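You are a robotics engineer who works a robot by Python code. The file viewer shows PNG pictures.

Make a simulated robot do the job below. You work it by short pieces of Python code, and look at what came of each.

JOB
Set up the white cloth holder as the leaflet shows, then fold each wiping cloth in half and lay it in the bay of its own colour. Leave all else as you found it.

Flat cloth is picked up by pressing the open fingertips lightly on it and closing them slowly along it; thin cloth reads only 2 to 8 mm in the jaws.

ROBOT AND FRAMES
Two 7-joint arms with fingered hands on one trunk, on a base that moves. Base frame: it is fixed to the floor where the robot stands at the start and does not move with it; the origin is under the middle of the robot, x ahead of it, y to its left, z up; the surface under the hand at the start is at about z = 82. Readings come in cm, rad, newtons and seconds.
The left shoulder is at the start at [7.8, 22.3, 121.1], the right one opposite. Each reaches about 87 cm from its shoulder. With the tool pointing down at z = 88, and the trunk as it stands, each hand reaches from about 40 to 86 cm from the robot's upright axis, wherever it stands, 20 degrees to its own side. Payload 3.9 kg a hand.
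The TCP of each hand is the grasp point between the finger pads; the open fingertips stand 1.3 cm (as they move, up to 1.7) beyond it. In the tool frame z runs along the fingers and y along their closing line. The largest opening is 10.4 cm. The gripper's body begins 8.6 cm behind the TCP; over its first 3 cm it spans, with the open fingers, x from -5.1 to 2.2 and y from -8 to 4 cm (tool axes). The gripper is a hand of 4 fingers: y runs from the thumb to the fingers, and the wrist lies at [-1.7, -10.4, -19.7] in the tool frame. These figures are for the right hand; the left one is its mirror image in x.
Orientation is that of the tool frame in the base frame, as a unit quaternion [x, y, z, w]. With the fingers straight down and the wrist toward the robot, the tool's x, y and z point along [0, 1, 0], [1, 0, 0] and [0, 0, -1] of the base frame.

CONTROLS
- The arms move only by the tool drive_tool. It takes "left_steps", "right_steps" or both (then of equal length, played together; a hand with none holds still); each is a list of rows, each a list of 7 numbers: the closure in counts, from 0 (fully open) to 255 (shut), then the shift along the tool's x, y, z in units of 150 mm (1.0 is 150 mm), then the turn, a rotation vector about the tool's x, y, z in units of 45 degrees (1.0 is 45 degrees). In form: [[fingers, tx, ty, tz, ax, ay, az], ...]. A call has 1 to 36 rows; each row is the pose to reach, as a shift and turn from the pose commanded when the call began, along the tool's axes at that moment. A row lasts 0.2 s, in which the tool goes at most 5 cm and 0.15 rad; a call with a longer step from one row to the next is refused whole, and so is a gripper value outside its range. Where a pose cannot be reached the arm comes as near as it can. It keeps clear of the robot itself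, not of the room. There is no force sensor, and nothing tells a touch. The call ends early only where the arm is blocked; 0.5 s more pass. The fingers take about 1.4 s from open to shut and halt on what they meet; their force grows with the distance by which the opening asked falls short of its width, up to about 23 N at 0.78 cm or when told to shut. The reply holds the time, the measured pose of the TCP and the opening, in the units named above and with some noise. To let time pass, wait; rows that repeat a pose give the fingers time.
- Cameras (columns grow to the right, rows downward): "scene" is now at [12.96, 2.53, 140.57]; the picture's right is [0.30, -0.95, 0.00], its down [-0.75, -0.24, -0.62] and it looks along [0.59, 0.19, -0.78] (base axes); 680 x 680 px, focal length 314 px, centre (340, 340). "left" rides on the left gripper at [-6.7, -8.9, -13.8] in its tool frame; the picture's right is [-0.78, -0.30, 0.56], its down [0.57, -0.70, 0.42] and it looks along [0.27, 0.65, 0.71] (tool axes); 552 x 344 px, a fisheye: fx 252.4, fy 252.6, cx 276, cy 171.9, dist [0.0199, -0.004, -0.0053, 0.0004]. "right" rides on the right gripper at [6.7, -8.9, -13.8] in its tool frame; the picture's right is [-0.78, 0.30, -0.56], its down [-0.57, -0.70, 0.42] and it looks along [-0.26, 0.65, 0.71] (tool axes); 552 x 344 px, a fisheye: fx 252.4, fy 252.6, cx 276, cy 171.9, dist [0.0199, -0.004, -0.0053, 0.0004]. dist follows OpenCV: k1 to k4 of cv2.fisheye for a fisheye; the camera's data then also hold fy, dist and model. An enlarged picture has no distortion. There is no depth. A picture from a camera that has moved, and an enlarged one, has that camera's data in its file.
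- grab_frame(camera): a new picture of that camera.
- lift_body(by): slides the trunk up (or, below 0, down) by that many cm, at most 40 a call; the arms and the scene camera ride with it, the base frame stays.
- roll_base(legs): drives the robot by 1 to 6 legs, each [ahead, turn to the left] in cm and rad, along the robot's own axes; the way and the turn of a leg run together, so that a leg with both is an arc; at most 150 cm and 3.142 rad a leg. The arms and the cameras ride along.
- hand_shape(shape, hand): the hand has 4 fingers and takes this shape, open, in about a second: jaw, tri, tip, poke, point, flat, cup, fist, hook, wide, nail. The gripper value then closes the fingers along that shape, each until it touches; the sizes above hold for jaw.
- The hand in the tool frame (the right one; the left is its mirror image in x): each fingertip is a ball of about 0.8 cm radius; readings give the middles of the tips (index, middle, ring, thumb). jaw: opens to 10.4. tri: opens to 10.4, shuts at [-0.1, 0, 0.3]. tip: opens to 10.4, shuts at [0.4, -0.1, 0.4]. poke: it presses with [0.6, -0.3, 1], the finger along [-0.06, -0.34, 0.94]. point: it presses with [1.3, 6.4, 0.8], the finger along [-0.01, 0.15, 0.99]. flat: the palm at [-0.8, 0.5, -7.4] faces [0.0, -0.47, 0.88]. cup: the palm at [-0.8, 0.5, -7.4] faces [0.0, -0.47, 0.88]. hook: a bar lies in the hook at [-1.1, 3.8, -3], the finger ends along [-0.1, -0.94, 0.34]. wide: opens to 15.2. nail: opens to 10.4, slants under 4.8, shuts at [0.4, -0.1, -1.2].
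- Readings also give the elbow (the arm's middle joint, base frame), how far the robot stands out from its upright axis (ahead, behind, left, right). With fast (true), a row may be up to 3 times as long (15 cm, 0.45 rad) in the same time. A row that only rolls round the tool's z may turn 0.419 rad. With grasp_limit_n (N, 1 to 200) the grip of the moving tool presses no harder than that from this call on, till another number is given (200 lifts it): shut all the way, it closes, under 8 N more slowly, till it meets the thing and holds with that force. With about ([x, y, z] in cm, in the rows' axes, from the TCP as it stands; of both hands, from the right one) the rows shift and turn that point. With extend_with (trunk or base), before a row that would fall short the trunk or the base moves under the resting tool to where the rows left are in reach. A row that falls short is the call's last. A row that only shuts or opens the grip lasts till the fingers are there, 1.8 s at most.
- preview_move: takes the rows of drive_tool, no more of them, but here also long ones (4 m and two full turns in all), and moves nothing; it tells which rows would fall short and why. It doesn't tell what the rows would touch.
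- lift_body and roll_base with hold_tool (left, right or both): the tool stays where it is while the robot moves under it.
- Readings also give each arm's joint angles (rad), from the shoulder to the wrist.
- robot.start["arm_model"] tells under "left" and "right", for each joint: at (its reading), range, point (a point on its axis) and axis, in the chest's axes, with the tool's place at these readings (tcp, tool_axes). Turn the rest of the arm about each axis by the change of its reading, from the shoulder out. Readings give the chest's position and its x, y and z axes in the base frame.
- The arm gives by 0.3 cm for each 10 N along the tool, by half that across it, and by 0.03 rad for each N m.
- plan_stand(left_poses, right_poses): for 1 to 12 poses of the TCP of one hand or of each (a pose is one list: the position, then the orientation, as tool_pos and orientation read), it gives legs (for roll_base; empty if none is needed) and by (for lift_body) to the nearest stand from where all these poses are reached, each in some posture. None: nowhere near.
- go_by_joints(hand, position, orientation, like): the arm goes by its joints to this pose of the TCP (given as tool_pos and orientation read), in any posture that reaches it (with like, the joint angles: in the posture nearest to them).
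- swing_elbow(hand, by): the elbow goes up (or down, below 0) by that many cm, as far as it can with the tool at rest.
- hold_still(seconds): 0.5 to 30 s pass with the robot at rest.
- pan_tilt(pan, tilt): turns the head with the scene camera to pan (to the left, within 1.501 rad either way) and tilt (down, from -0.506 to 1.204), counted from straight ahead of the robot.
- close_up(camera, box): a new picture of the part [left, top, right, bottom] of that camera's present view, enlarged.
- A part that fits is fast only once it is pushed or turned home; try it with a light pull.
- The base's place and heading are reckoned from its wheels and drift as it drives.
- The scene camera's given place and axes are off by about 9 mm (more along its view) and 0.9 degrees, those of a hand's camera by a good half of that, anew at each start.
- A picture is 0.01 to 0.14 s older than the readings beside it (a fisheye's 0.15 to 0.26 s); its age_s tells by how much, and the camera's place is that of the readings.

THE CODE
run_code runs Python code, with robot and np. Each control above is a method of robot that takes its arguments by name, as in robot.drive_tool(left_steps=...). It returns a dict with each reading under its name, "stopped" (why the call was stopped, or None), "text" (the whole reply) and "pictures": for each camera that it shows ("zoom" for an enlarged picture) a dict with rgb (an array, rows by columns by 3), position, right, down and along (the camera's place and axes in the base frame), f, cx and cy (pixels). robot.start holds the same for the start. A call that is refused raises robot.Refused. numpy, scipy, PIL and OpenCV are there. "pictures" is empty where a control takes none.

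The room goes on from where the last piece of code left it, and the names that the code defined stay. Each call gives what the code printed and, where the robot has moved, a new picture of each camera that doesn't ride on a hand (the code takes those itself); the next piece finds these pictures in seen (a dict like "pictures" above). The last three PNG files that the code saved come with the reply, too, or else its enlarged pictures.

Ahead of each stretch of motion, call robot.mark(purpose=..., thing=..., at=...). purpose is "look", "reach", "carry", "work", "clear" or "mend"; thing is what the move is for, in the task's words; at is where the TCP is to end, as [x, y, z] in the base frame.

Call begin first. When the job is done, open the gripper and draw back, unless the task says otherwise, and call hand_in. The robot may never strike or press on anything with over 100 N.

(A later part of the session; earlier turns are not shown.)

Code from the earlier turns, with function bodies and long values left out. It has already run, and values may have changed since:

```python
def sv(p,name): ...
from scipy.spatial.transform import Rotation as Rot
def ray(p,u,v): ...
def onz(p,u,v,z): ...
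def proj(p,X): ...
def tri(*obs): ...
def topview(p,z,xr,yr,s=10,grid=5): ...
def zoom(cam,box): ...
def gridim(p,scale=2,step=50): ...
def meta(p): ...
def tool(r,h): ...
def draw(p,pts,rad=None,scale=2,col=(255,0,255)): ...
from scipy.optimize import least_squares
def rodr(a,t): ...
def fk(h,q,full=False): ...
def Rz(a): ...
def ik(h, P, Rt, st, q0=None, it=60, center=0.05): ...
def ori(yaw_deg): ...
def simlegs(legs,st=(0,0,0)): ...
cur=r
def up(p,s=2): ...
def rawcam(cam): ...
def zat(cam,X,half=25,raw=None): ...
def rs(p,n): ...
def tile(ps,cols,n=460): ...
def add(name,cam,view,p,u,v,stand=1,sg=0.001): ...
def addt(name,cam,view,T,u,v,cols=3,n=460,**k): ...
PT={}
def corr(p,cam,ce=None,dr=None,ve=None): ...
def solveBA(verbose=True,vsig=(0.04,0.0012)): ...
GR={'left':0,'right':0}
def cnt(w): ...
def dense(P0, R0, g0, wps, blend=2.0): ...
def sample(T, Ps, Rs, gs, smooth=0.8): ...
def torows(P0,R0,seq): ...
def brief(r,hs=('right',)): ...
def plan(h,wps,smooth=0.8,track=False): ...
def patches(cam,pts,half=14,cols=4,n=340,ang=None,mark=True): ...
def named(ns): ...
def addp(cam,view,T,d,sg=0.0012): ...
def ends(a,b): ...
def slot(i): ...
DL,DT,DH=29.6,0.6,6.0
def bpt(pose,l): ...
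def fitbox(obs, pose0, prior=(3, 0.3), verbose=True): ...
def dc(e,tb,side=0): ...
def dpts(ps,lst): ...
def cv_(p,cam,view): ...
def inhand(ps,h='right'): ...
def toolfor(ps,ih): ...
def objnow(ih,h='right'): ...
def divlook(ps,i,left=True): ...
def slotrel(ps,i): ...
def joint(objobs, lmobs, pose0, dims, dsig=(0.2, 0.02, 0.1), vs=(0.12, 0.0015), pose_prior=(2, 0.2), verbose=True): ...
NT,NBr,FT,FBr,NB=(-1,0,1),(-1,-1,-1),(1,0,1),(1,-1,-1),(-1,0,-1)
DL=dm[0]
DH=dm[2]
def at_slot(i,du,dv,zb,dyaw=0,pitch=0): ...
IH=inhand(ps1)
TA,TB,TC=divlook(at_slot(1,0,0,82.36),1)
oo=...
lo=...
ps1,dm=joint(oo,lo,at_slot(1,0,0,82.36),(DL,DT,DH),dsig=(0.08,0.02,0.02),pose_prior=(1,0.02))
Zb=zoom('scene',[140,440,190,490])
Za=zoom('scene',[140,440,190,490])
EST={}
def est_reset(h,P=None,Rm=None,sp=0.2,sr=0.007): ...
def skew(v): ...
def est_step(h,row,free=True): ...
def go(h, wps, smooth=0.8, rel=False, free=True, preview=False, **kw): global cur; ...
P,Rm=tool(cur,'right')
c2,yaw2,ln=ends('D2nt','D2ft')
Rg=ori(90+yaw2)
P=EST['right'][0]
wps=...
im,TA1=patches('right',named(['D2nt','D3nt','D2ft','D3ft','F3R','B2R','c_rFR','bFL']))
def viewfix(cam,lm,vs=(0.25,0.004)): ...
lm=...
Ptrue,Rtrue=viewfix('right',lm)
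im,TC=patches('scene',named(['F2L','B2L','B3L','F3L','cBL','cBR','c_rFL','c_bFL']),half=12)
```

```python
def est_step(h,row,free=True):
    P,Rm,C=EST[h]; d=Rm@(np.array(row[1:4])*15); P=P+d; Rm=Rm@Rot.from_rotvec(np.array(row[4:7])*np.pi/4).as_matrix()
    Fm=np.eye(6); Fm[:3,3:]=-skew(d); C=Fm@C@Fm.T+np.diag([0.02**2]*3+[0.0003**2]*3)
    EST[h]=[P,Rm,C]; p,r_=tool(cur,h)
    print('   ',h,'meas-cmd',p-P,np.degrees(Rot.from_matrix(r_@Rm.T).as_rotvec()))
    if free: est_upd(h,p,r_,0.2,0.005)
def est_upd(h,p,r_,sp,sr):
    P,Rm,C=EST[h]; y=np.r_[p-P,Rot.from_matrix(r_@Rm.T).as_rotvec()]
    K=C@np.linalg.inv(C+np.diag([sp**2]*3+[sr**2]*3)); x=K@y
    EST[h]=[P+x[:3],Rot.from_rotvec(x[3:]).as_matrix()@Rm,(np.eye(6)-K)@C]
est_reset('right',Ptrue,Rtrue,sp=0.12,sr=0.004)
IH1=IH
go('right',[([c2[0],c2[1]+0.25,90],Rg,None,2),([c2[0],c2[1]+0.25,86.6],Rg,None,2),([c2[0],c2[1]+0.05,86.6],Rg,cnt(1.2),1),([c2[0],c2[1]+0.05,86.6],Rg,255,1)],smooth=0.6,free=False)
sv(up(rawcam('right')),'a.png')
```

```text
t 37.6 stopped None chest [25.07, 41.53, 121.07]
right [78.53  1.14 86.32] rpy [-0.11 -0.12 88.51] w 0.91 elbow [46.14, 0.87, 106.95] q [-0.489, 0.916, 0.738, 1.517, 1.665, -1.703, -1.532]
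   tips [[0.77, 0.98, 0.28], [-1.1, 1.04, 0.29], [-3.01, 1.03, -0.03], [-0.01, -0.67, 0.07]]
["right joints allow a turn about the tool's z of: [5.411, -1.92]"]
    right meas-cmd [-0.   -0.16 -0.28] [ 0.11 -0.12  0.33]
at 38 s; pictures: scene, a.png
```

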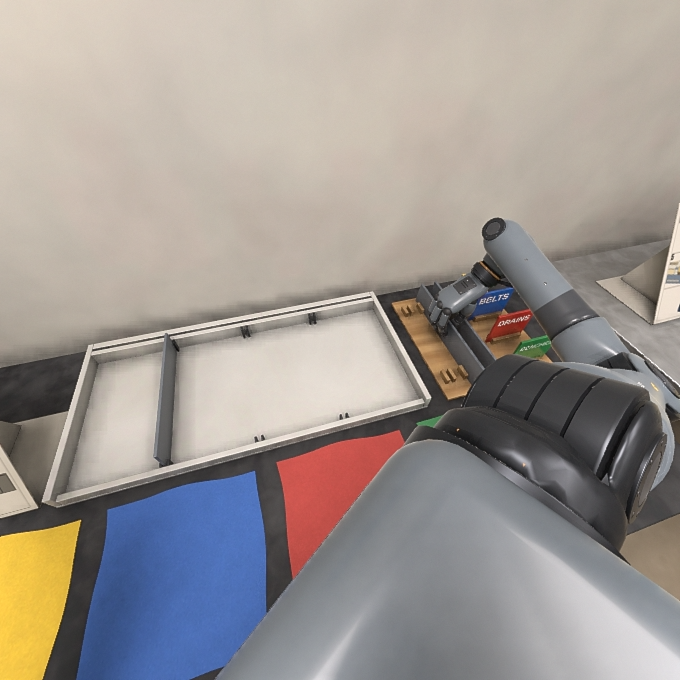

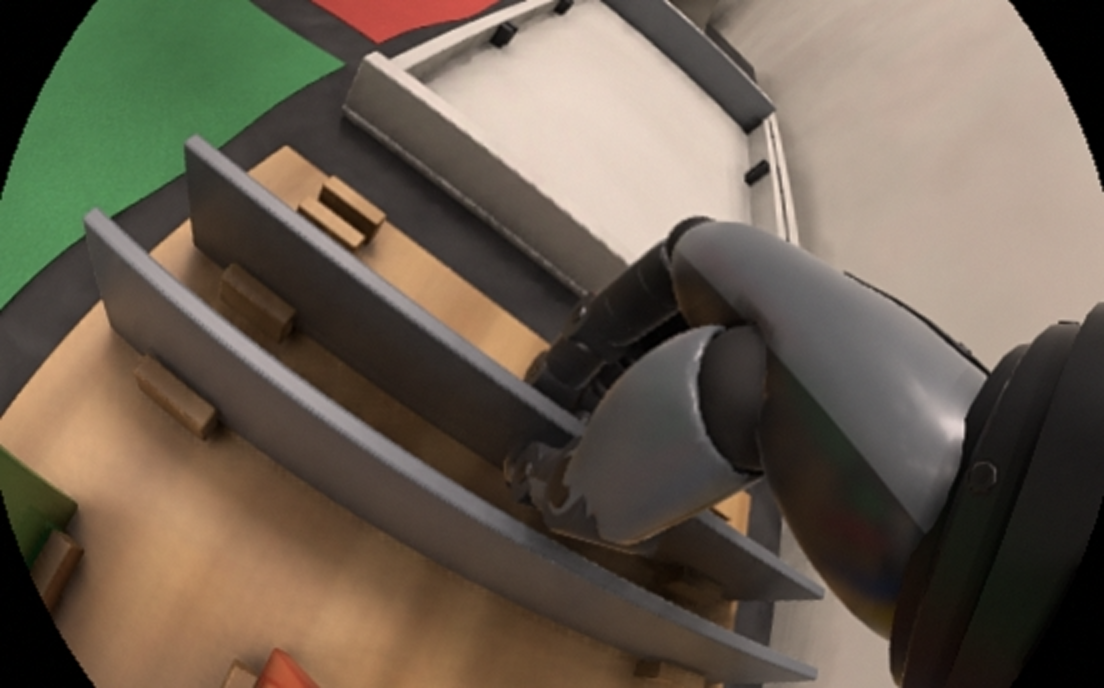

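```python
s2,ys2=slot(2)
robot.mark(purpose='carry',thing='second divider',at=[float(s2[0]),float(s2[1]),86.4])
P0=EST['right'][0]; Pt,Rt=toolfor(at_slot(2,-0.2,0,86.9),IH1)
wps=[([P0[0],P0[1],90],Rg,None,1.5),([P0[0],P0[1]+1,94],Rg,None,3),([Pt[0],30,94],Rt,None),([Pt[0],Pt[1]-2,93.5],None,None),(Pt,None,None,2)]
go('right',wps,preview=True); go('right',wps)
R5=rawcam('right'); sv(up(R5),'a.png'); sv(up(zoom('scene',[180,290,350,460])),'b.png'); sv(up(zoom('left',[420,20,552,230])),'c.png')
```

```text
19 every row is in reach
t 41.8 stopped None chest [25.09, 41.55, 120.99]
right [79.92 47.9  90.56] rpy [ 1.1  -1.98 92.96] w 0.77 elbow [59.85, 10.39, 103.47] q [0.176, 0.904, -0.199, 2.054, 1.328, -1.278, -0.515]
   tips [[0.77, 0.98, 0.28], [-1.08, 0.85, 0.33], [-2.96, 0.78, 0.05], [-0.01, -0.67, 0.07]]
["right joints allow a turn about the tool's z of: [2.094, -2.967]"]
    right meas-cmd [ 0.13 -0.36 -0.48] [-0.02 -0.17 -0.16]
at 42 s; pictures: scene, a.png, b.png, c.png
```

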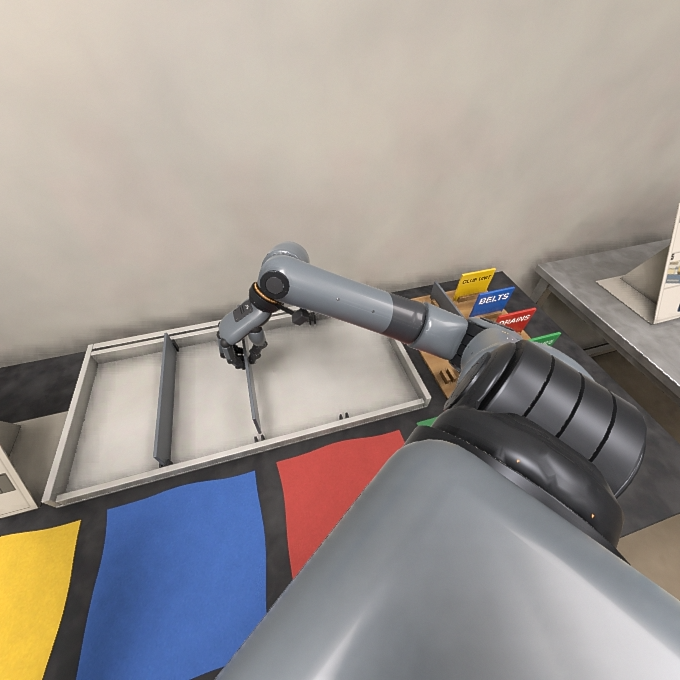

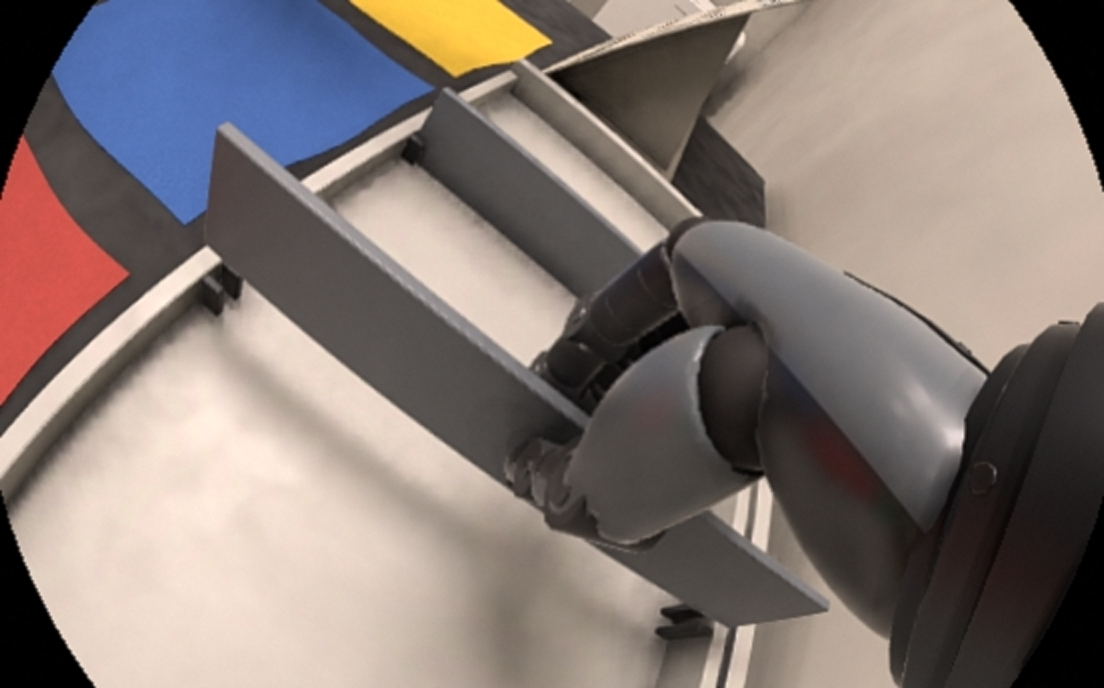

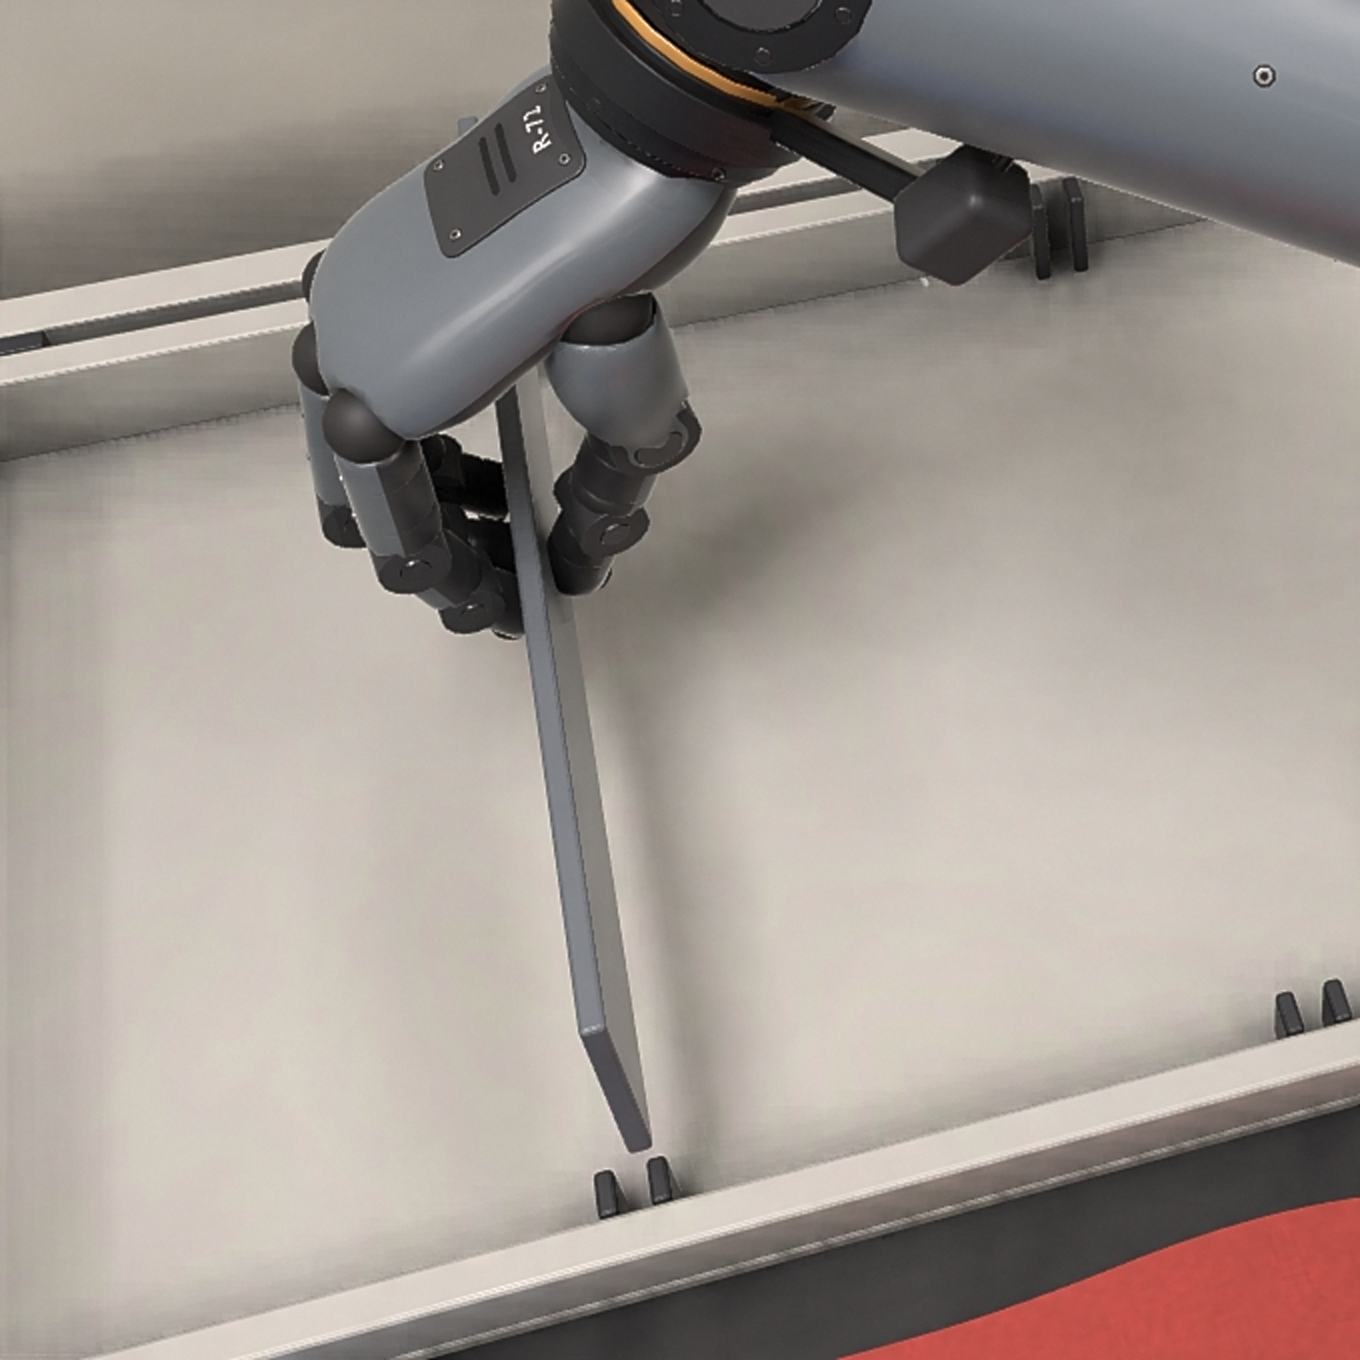

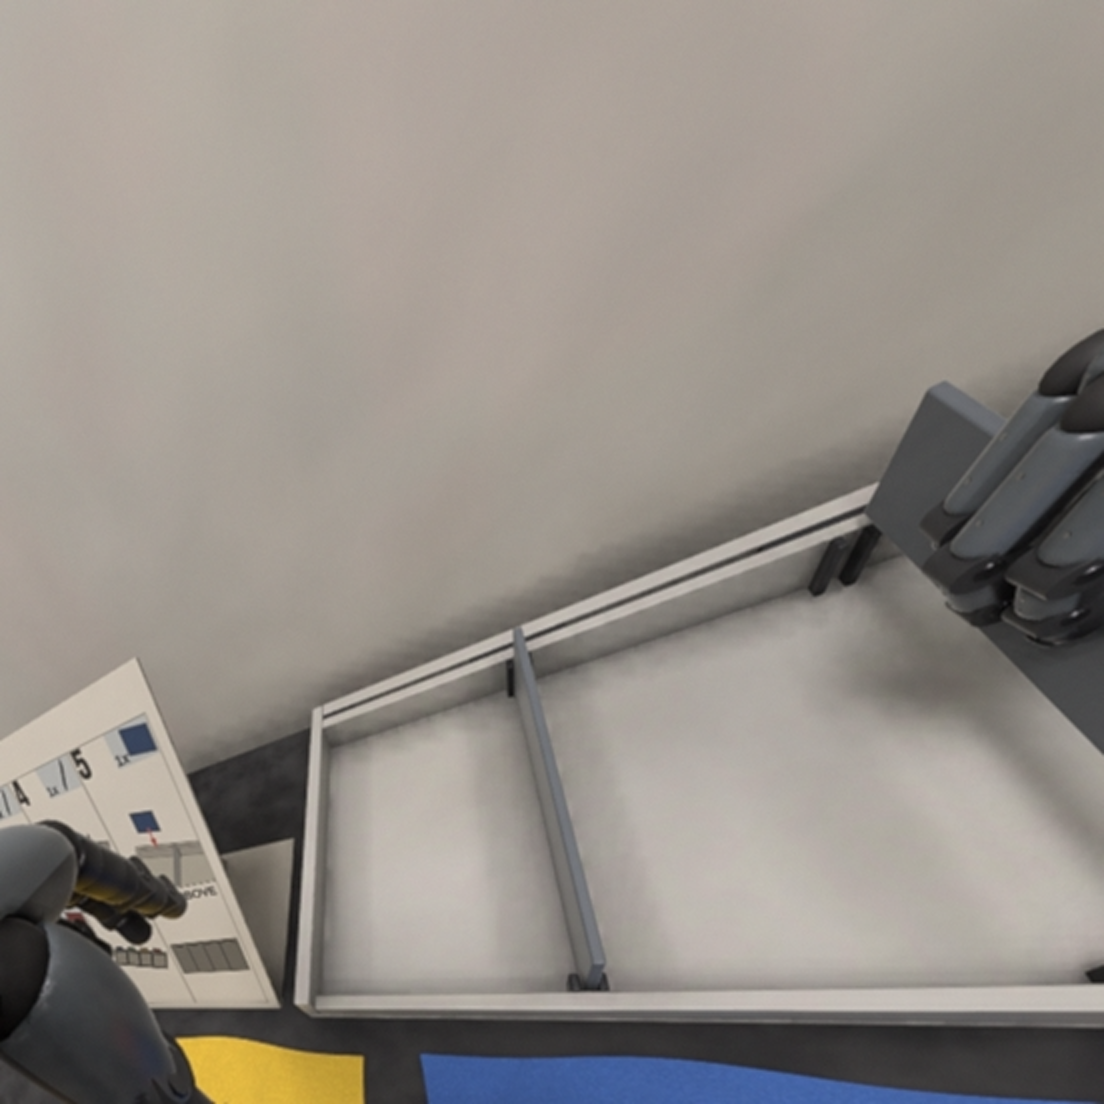

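```python
Rc=corr(R5,'right')
ps=fitbox([(Rc,112.5,62,dc('n','t'),.1),(Rc,103,121.5,dc('n','b',-1),.1),(Rc,414,303,dc('f','t'),.1),(Rc,365,314,dc('f','b',-1),.1)],objnow(IH1),prior=(0.4,0.05))
def divlook2(ps,i):
    im1,TA=patches('right',dpts(ps,[('n','t',0),('n','b',-1),('f','t',0),('f','b',-1)])+named(['F%dR'%i,'B%dR'%i])+[('Bbot',PT['B%dR'%i]+PT['B1Rb']-PT['B1R'])]+named(['c_rFL' if i==2 else 'c_rFR']),half=18)
    im3,TC=patches('scene',dpts(ps,[('n','t',0),('n','b',0),('f','t',0),('f','b',0)])+named(['F%dL'%i,'B%dL'%i,'B3L' if i==2 else 'cBR']),half=12)
    sv(im1,'a.png'); sv(im3,'b.png'); TB=None
    if i==2:
        im2,TB=patches('left',dpts(ps,[('f','t',0),('f','b',1)])+named(['B%dL'%i,'k1R']),half=20); sv(im2,'c.png')
    return TA,TB,TC
TA,TB,TC=divlook2(ps,2)
```

```text
pose [80.   47.89 89.59] [ 0.74 -0.22 -1.61] res cm [0.01 0.02 0.1  0.1 ]
   sd [0.23 0.09 0.11] [1.03 0.94 0.67]
at 42 s; pictures: a.png, b.png, c.png
```

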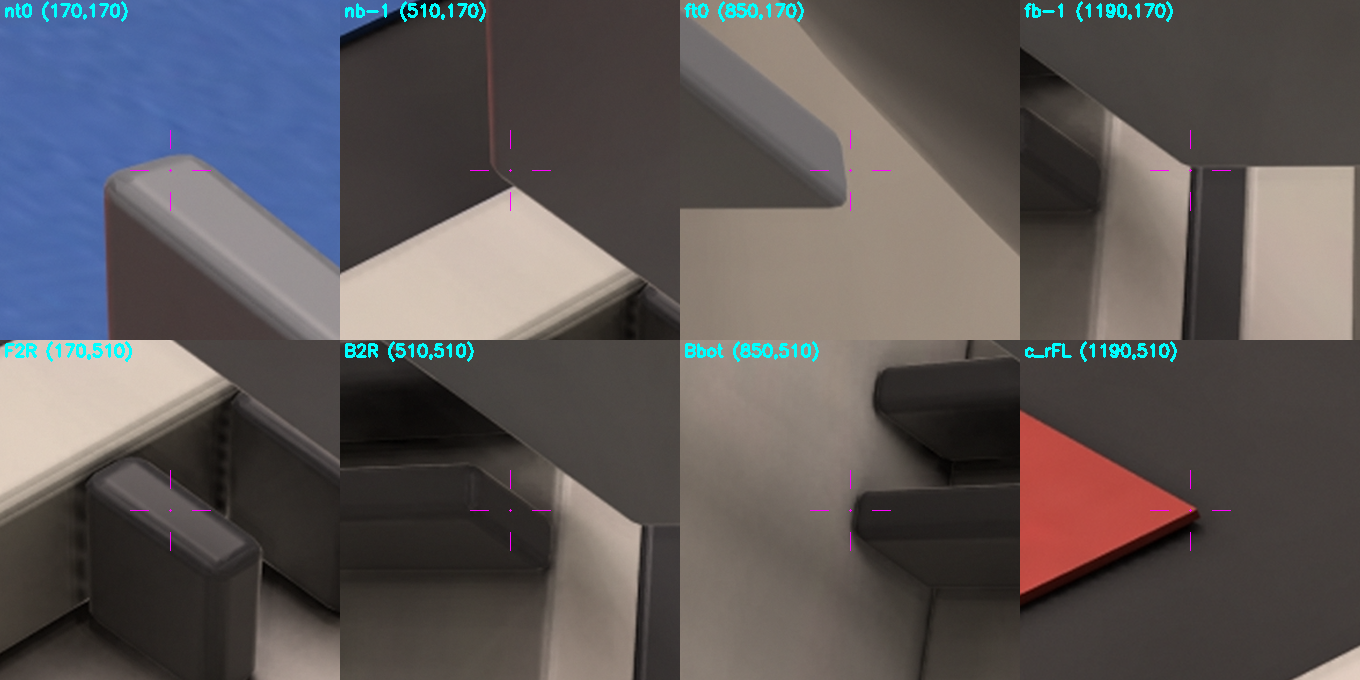

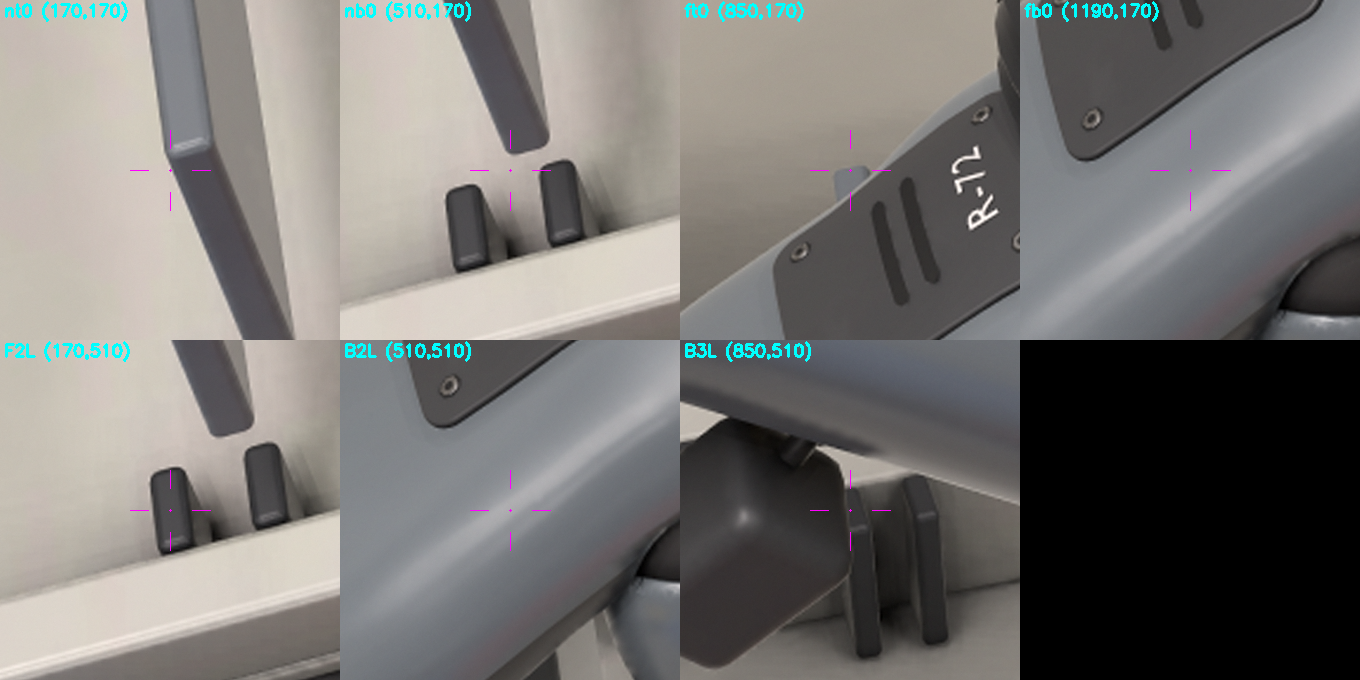

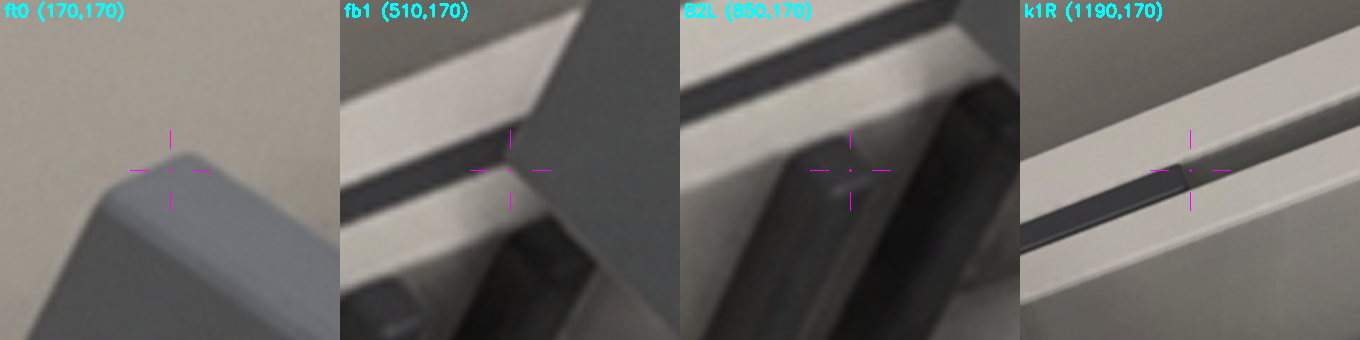

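```python
dB=PT['B1Rb']-PT['B1R']
oo=[('right',TA['nt0'],148,163,NT),('right',TA['nb-1'],492,172,NBr),('right',TA['ft0'],844,170,FT),('right',TA['fb-1'],1186,167,FBr),
('scene',TC['nt0'],189,149,NT),('scene',TC['nb0'],529,152,NB),('scene',TC['ft0'],852,167,FT),('left',TB['ft0'],147,168,FT),('left',TB['fb1'],503,163,(1,1,-1))]
lo=[('right',TA['F2R'],175,515,PT['F2R']),('right',TA['B2R'],511,518,PT['B2R']),('right',TA['Bbot'],855,516,PT['B2R']+dB),('right',TA['c_rFL'],1198,511,PT['c_rFL']),
('scene',TC['F2L'],171,508,PT['F2L']),('scene',TC['F2L'],265,483,PT['F2R']),('scene',TC['B3L'],921,495,PT['B3R']),('left',TB['B2L'],832,166,PT['B2L']),('left',TB['k1R'],1181,162,PT['k1R'])]
ps1,dm=joint(oo,lo,ps,(DL,DT,DH),dsig=(0.1,0.02,0.03)); slotrel(ps1,2)
```

```text
pose [79.99 47.77 89.7 ] [ 0.63  0.23 -1.11] dims [29.75  0.59  5.93]
  res [0.01 0.03 0.03 0.02 0.01 0.01 0.02 0.02 0.03 0.01 0.03 0.04 0.02 0.02 0.01 0.01 0.03 0.02]
  sd [0.03 0.02 0.03] [0.26 0.1  0.07] [0.05 0.02 0.02]
  ve {'left': (array([ 0.08,  0.1 , -0.03]), array([-0.03,  0.04,  0.03])), 'right': (array([-0.03, -0.03, -0.02]), array([ 0.03, -0.01, -0.05])), 'scene': (array([-0.04,  0.02,  0.04]), array([-0.02, -0.01, -0.03]))}
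slot [80.02 48.23 84.93] -1.7521323945058236
('n', 'b') [-14.95  -0.6 ] 86.78656831690792
('f', 'b') [14.89 -0.27] 86.66915789403203
at 42 s; pictures: none, as the robot has not moved
```

```python
DL=29.75; IH=inhand(ps1)
w1=toolfor(at_slot(2,-0.15,0,85.95),IH)
go('right',[(*w1,None,0.5)],smooth=0.5,rel=True)
ps=objnow(IH); slotrel(ps,2)
TA,TB,TC=divlook2(at_slot(2,-0.15,0,85.95),2)
```

```text
t 42.9 stopped None chest [25.09, 41.54, 120.99]
right [79.74 48.44 89.9 ] rpy [ 0.89 -1.16 92.4 ] w 0.7 elbow [60.11, 11.01, 103.34] q [0.187, 0.892, -0.232, 2.051, 1.29, -1.267, -0.492]
   tips [[0.77, 0.98, 0.28], [-1.08, 0.85, 0.33], [-2.96, 0.78, 0.05], [-0.01, -0.67, 0.07]]
["right joints allow a turn about the tool's z of: [2.094, -2.967]"]
    right meas-cmd [-0.02 -0.19 -0.13] [-0.01 -0.14  0.01]
slot [80.02 48.23 84.93] -1.7521323945058236
('n', 'b') [-15.08   0.03] 86.06073052104057
('f', 'b') [14.67  0.07] 86.079096114284
at 43 s; pictures: scene, a.png, b.png, c.png
```

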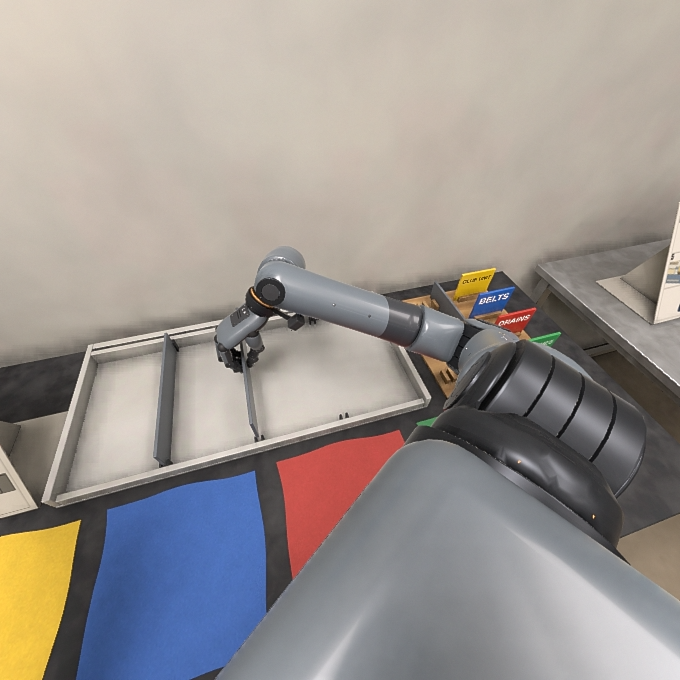

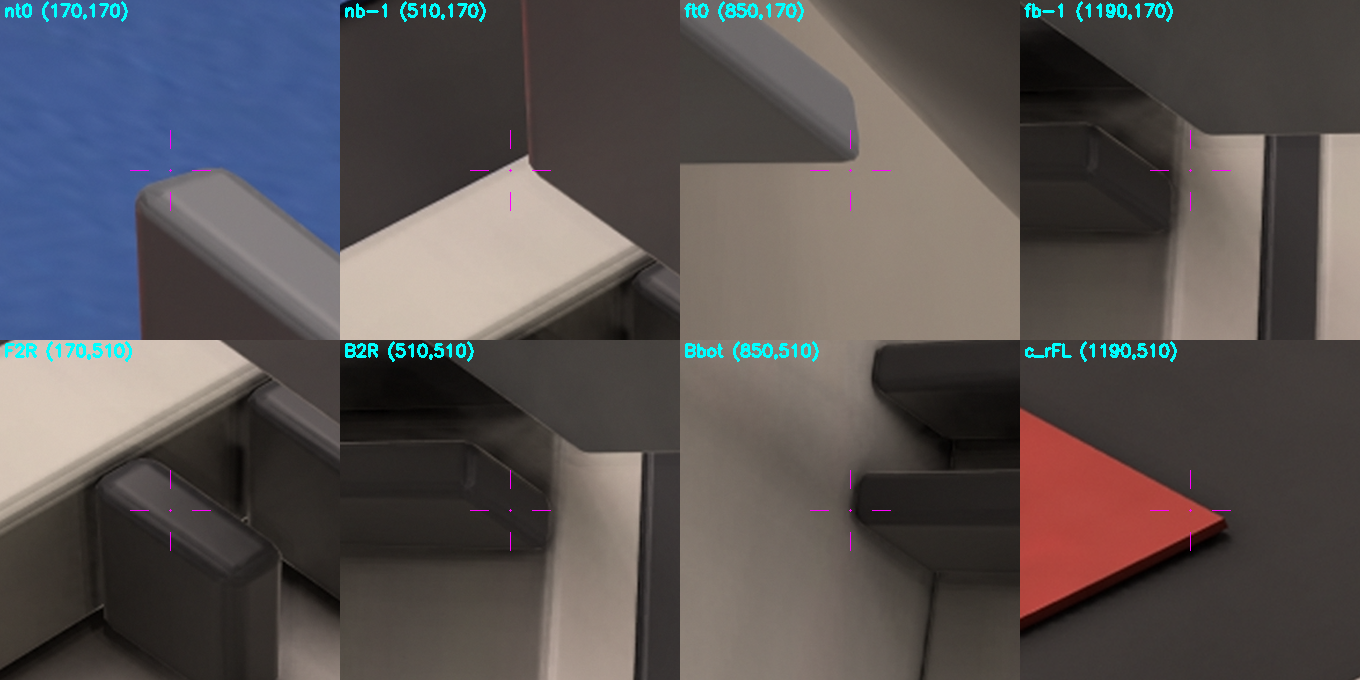

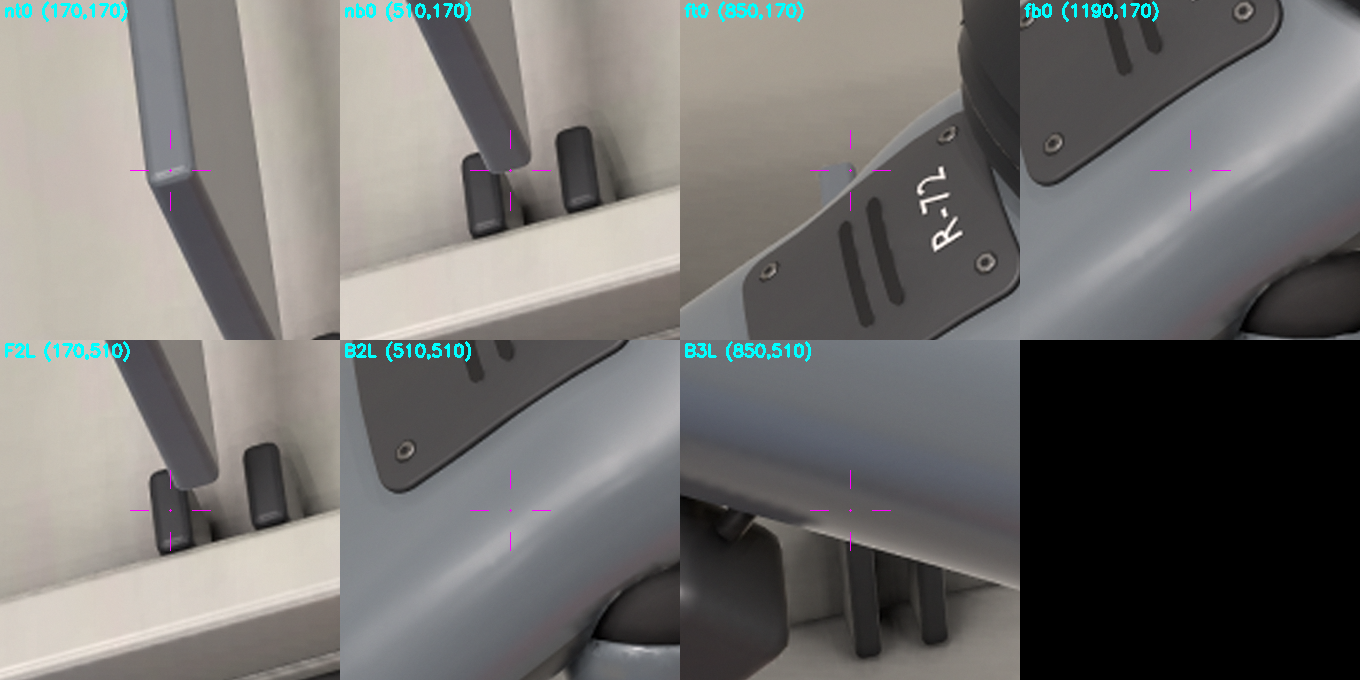

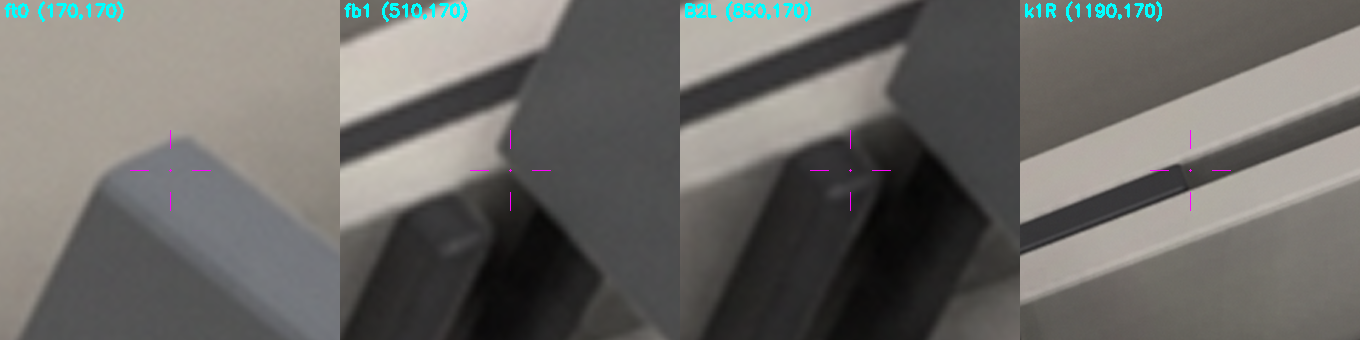

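```python
oo=[('right',TA['nt0'],180,176,NT),('right',TA['nb-1'],530,171,NBr),('right',TA['ft0'],856,123,FT),('right',TA['fb-1'],1207,135,FBr),
('scene',TC['nt0'],169,178,NT),('scene',TC['nb0'],510,171,NB),('scene',TC['ft0'],837,164,FT),('left',TB['ft0'],144,153,FT),('left',TB['fb1'],496,153,(1,1,-1))]
lo=[('right',TA['F2R'],188,519,PT['F2R']),('right',TA['B2R'],509,497,PT['B2R']),('right',TA['Bbot'],854,498,PT['B2R']+dB),('right',TA['c_rFL'],1226,519,PT['c_rFL']),
('scene',TC['F2L'],170,510,PT['F2L']),('scene',TC['F2L'],264,483,PT['F2R']),('left',TB['B2L'],832,166,PT['B2L']),('left',TB['k1R'],1181,162,PT['k1R'])]
ps1,dm=joint(oo,lo,ps,(DL,DT,DH),dsig=(0.06,0.02,0.03)); slotrel(ps1,2)
IH=inhand(ps1)
w1=toolfor(at_slot(2,-0.1,0,85.8),IH); w2=toolfor(at_slot(2,-0.1,0,85.1),IH); w3=toolfor(at_slot(2,0.0,0,84.65),IH)
go('right',[(*w1,None,0.3),(*w2,None,0.4),(*w3,None,0.4)],smooth=0.4,rel=True,free=False)
ps=objnow(IH); slotrel(ps,2)
TA,TB,TC=divlook2(at_slot(2,0,0,84.65),2)
```

```text
pose [79.77 48.32 89.04] [-0.22 -0.46 -1.5 ] dims [29.72  0.59  5.93]
  res [0.02 0.02 0.02 0.02 0.01 0.02 0.01 0.02 0.04 0.03 0.   0.02 0.02 0.02 0.01 0.03 0.03]
  sd [0.03 0.02 0.03] [0.26 0.1  0.07] [0.04 0.02 0.02]
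  ve {'left': (array([ 0.08,  0.09, -0.03]), array([-0.03,  0.04,  0.03])), 'right': (array([-0.03, -0.02, -0.16]), array([-0.03, -0.03,  0.08])), 'scene': (array([-0.01,  0.01,  0.03]), array([-0.02,  0.  , -0.  ]))}
slot [80.02 48.23 84.93] -1.7521323945058236
('n', 'b') [-15.1   0. ] 85.95162208523216
('f', 'b') [14.65  0.14] 86.19022597837277
t 44.2 stopped None chest [25.06, 41.54, 120.99]
right [80.06 48.4  88.49] rpy [ 1.35 -1.51 92.04] w 0.7 elbow [59.74, 11.27, 102.81] q [0.18, 0.88, -0.246, 2.019, 1.283, -1.246, -0.513]
   tips [[0.77, 0.98, 0.28], [-1.08, 0.85, 0.33], [-2.96, 0.78, 0.05], [-0.01, -0.67, 0.07]]
["right joints allow a turn about the tool's z of: [2.443, -2.967]"]
    right meas-cmd [ 0.05 -0.1  -0.08] [ 0.11 -0.08 -0.09]
slot [80.02 48.23 84.93] -1.7521323945058236
('n', 'b') [-14.82   0.08] 84.66476466529836
('f', 'b') [14.93  0.04] 84.65508065054236
at 44 s; pictures: scene, a.png, b.png, c.png
```

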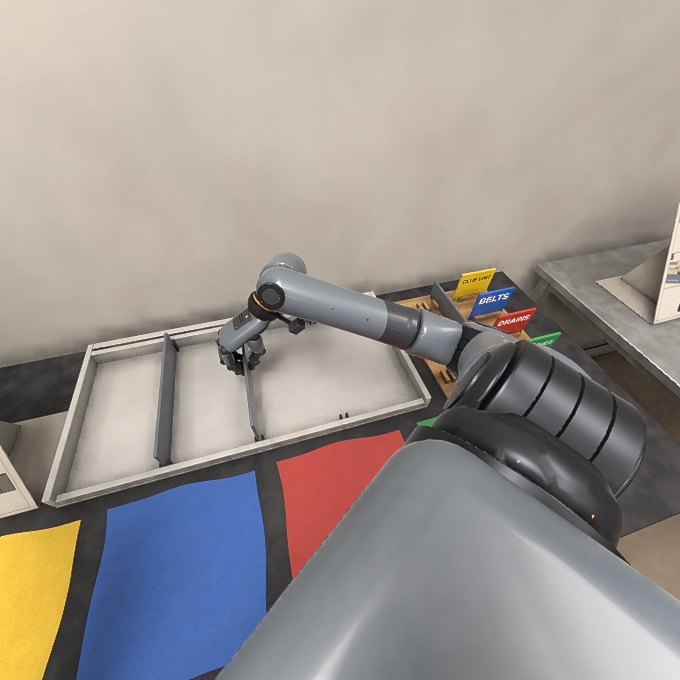

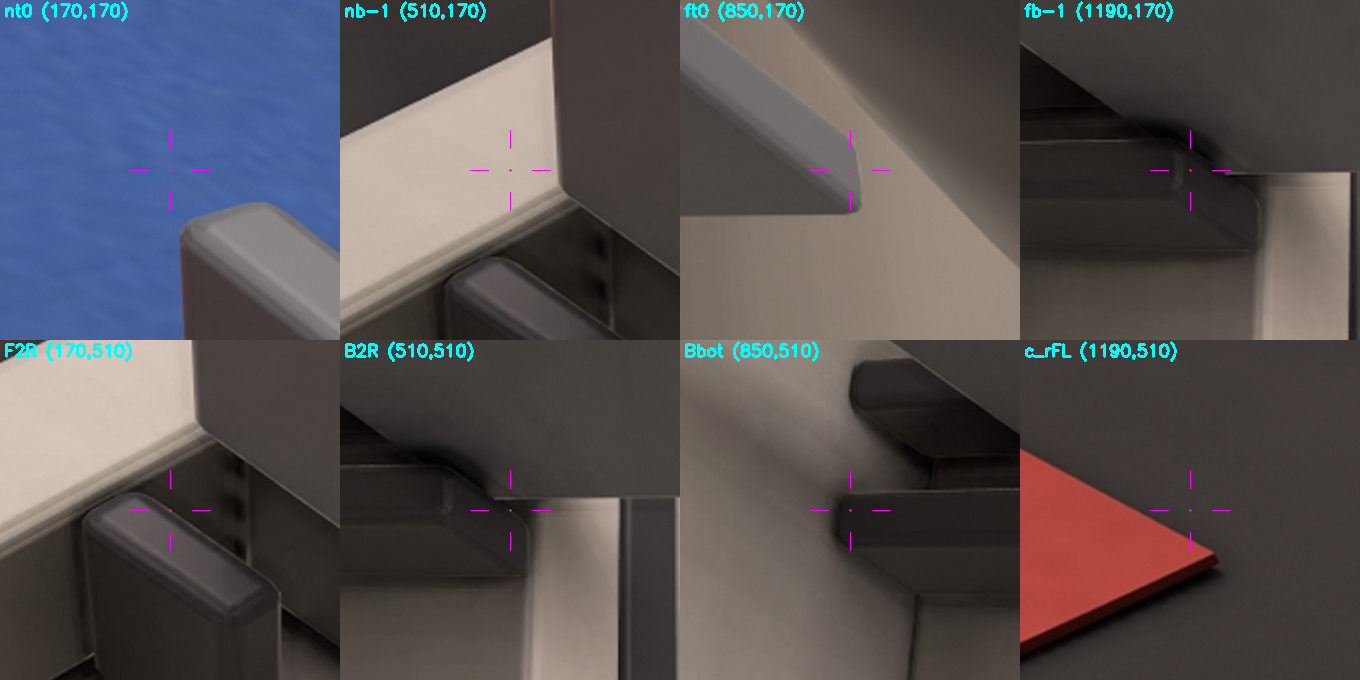

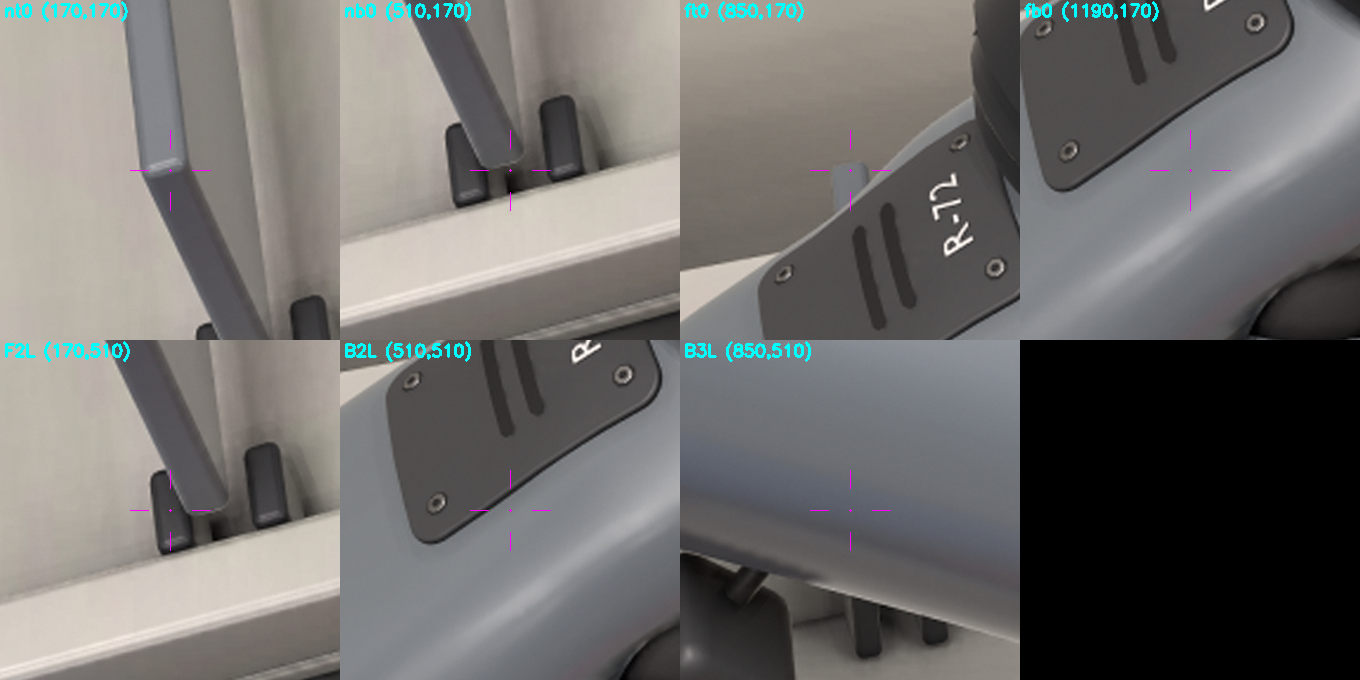

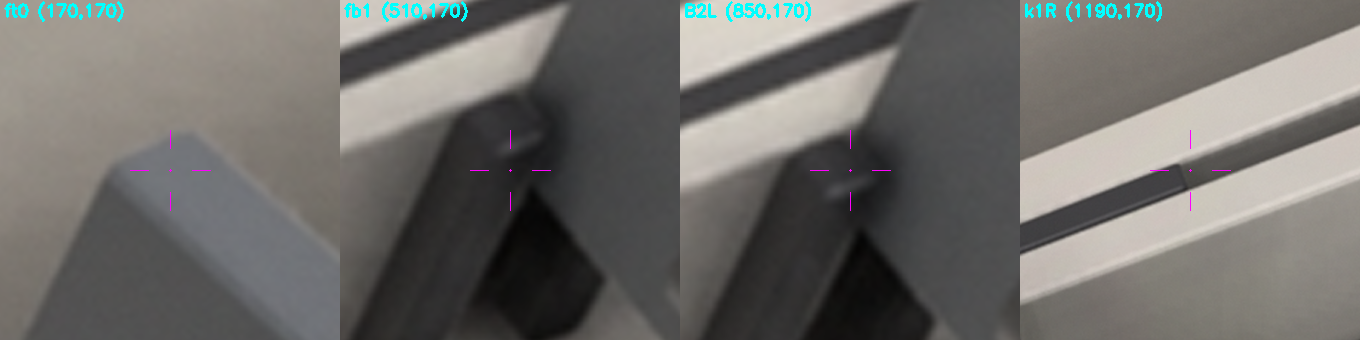

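```python
oo=[('right',TA['nt0'],222,209,NT),('right',TA['nb-1'],560,193,NBr),('right',TA['ft0'],858,175,FT),
('scene',TC['nt0'],165,171,NT),('scene',TC['nb0'],503,165,NB),('scene',TC['ft0'],850,162,FT),('left',TB['ft0'],149,146,FT)]
lo=[('right',TA['F2R'],180,558,PT['F2R']),('right',TA['B2R'],486,521,PT['B2R']),('right',TA['Bbot'],835,520,PT['B2R']+dB),('right',TA['c_rFL'],1216,554,PT['c_rFL']),
('scene',TC['F2L'],170,510,PT['F2L']),('scene',TC['F2L'],265,483,PT['F2R']),('left',TB['B2L'],832,166,PT['B2L']),('left',TB['k1R'],1181,162,PT['k1R'])]
ps1,dm=joint(oo,lo,ps,(DL,DT,DH),dsig=(0.06,0.02,0.03)); slotrel(ps1,2)
IH=inhand(ps1)
w1=toolfor(at_slot(2,0.03,0,84.5),IH); w2=toolfor(at_slot(2,0.03,0,83.7),IH)
go('right',[(*w1,None,0.25),(*w2,None,0.4)],smooth=0.4,rel=True,free=False)
TA,TB,TC=divlook2(at_slot(2,0,0,83.7),2)
```

```text
pose [80.05 48.34 87.81] [ 0.21 -0.26 -1.89] dims [29.75  0.59  5.94]
  res [0.04 0.04 0.03 0.05 0.04 0.02 0.02 0.06 0.04 0.01 0.01 0.06 0.04 0.01 0.04]
  sd [0.03 0.02 0.03] [0.38 0.11 0.08] [0.04 0.02 0.03]
  ve {'left': (array([ 0.05,  0.11, -0.07]), array([-0.04,  0.05,  0.02])), 'right': (array([ 0.06, -0.23, -0.22]), array([ 0.03,  0.03, -0.01])), 'scene': (array([-0.02, -0.03, -0.09]), array([ 0.02, -0.03, -0.05]))}
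slot [80.02 48.23 84.93] -1.7521323945058236
('n', 'b') [-14.84   0.16] 84.76699324288955
('f', 'b') [14.91  0.09] 84.90322728555756
t 45.5 stopped None chest [25.08, 41.54, 120.99]
right [80.09 48.38 87.36] rpy [ 1.81 -1.3  92.39] w 0.68 elbow [59.75, 11.33, 103.1] q [0.18, 0.871, -0.262, 1.993, 1.283, -1.237, -0.538]
   tips [[0.77, 0.98, 0.28], [-1.08, 0.85, 0.33], [-2.96, 0.78, 0.05], [-0.01, -0.67, 0.07]]
["right joints allow a turn about the tool's z of: [2.443, -2.967]"]
    right meas-cmd [ 0.08 -0.01 -0.07] [0.08 0.1  0.13]
at 46 s; pictures: scene, a.png, b.png, c.png
```

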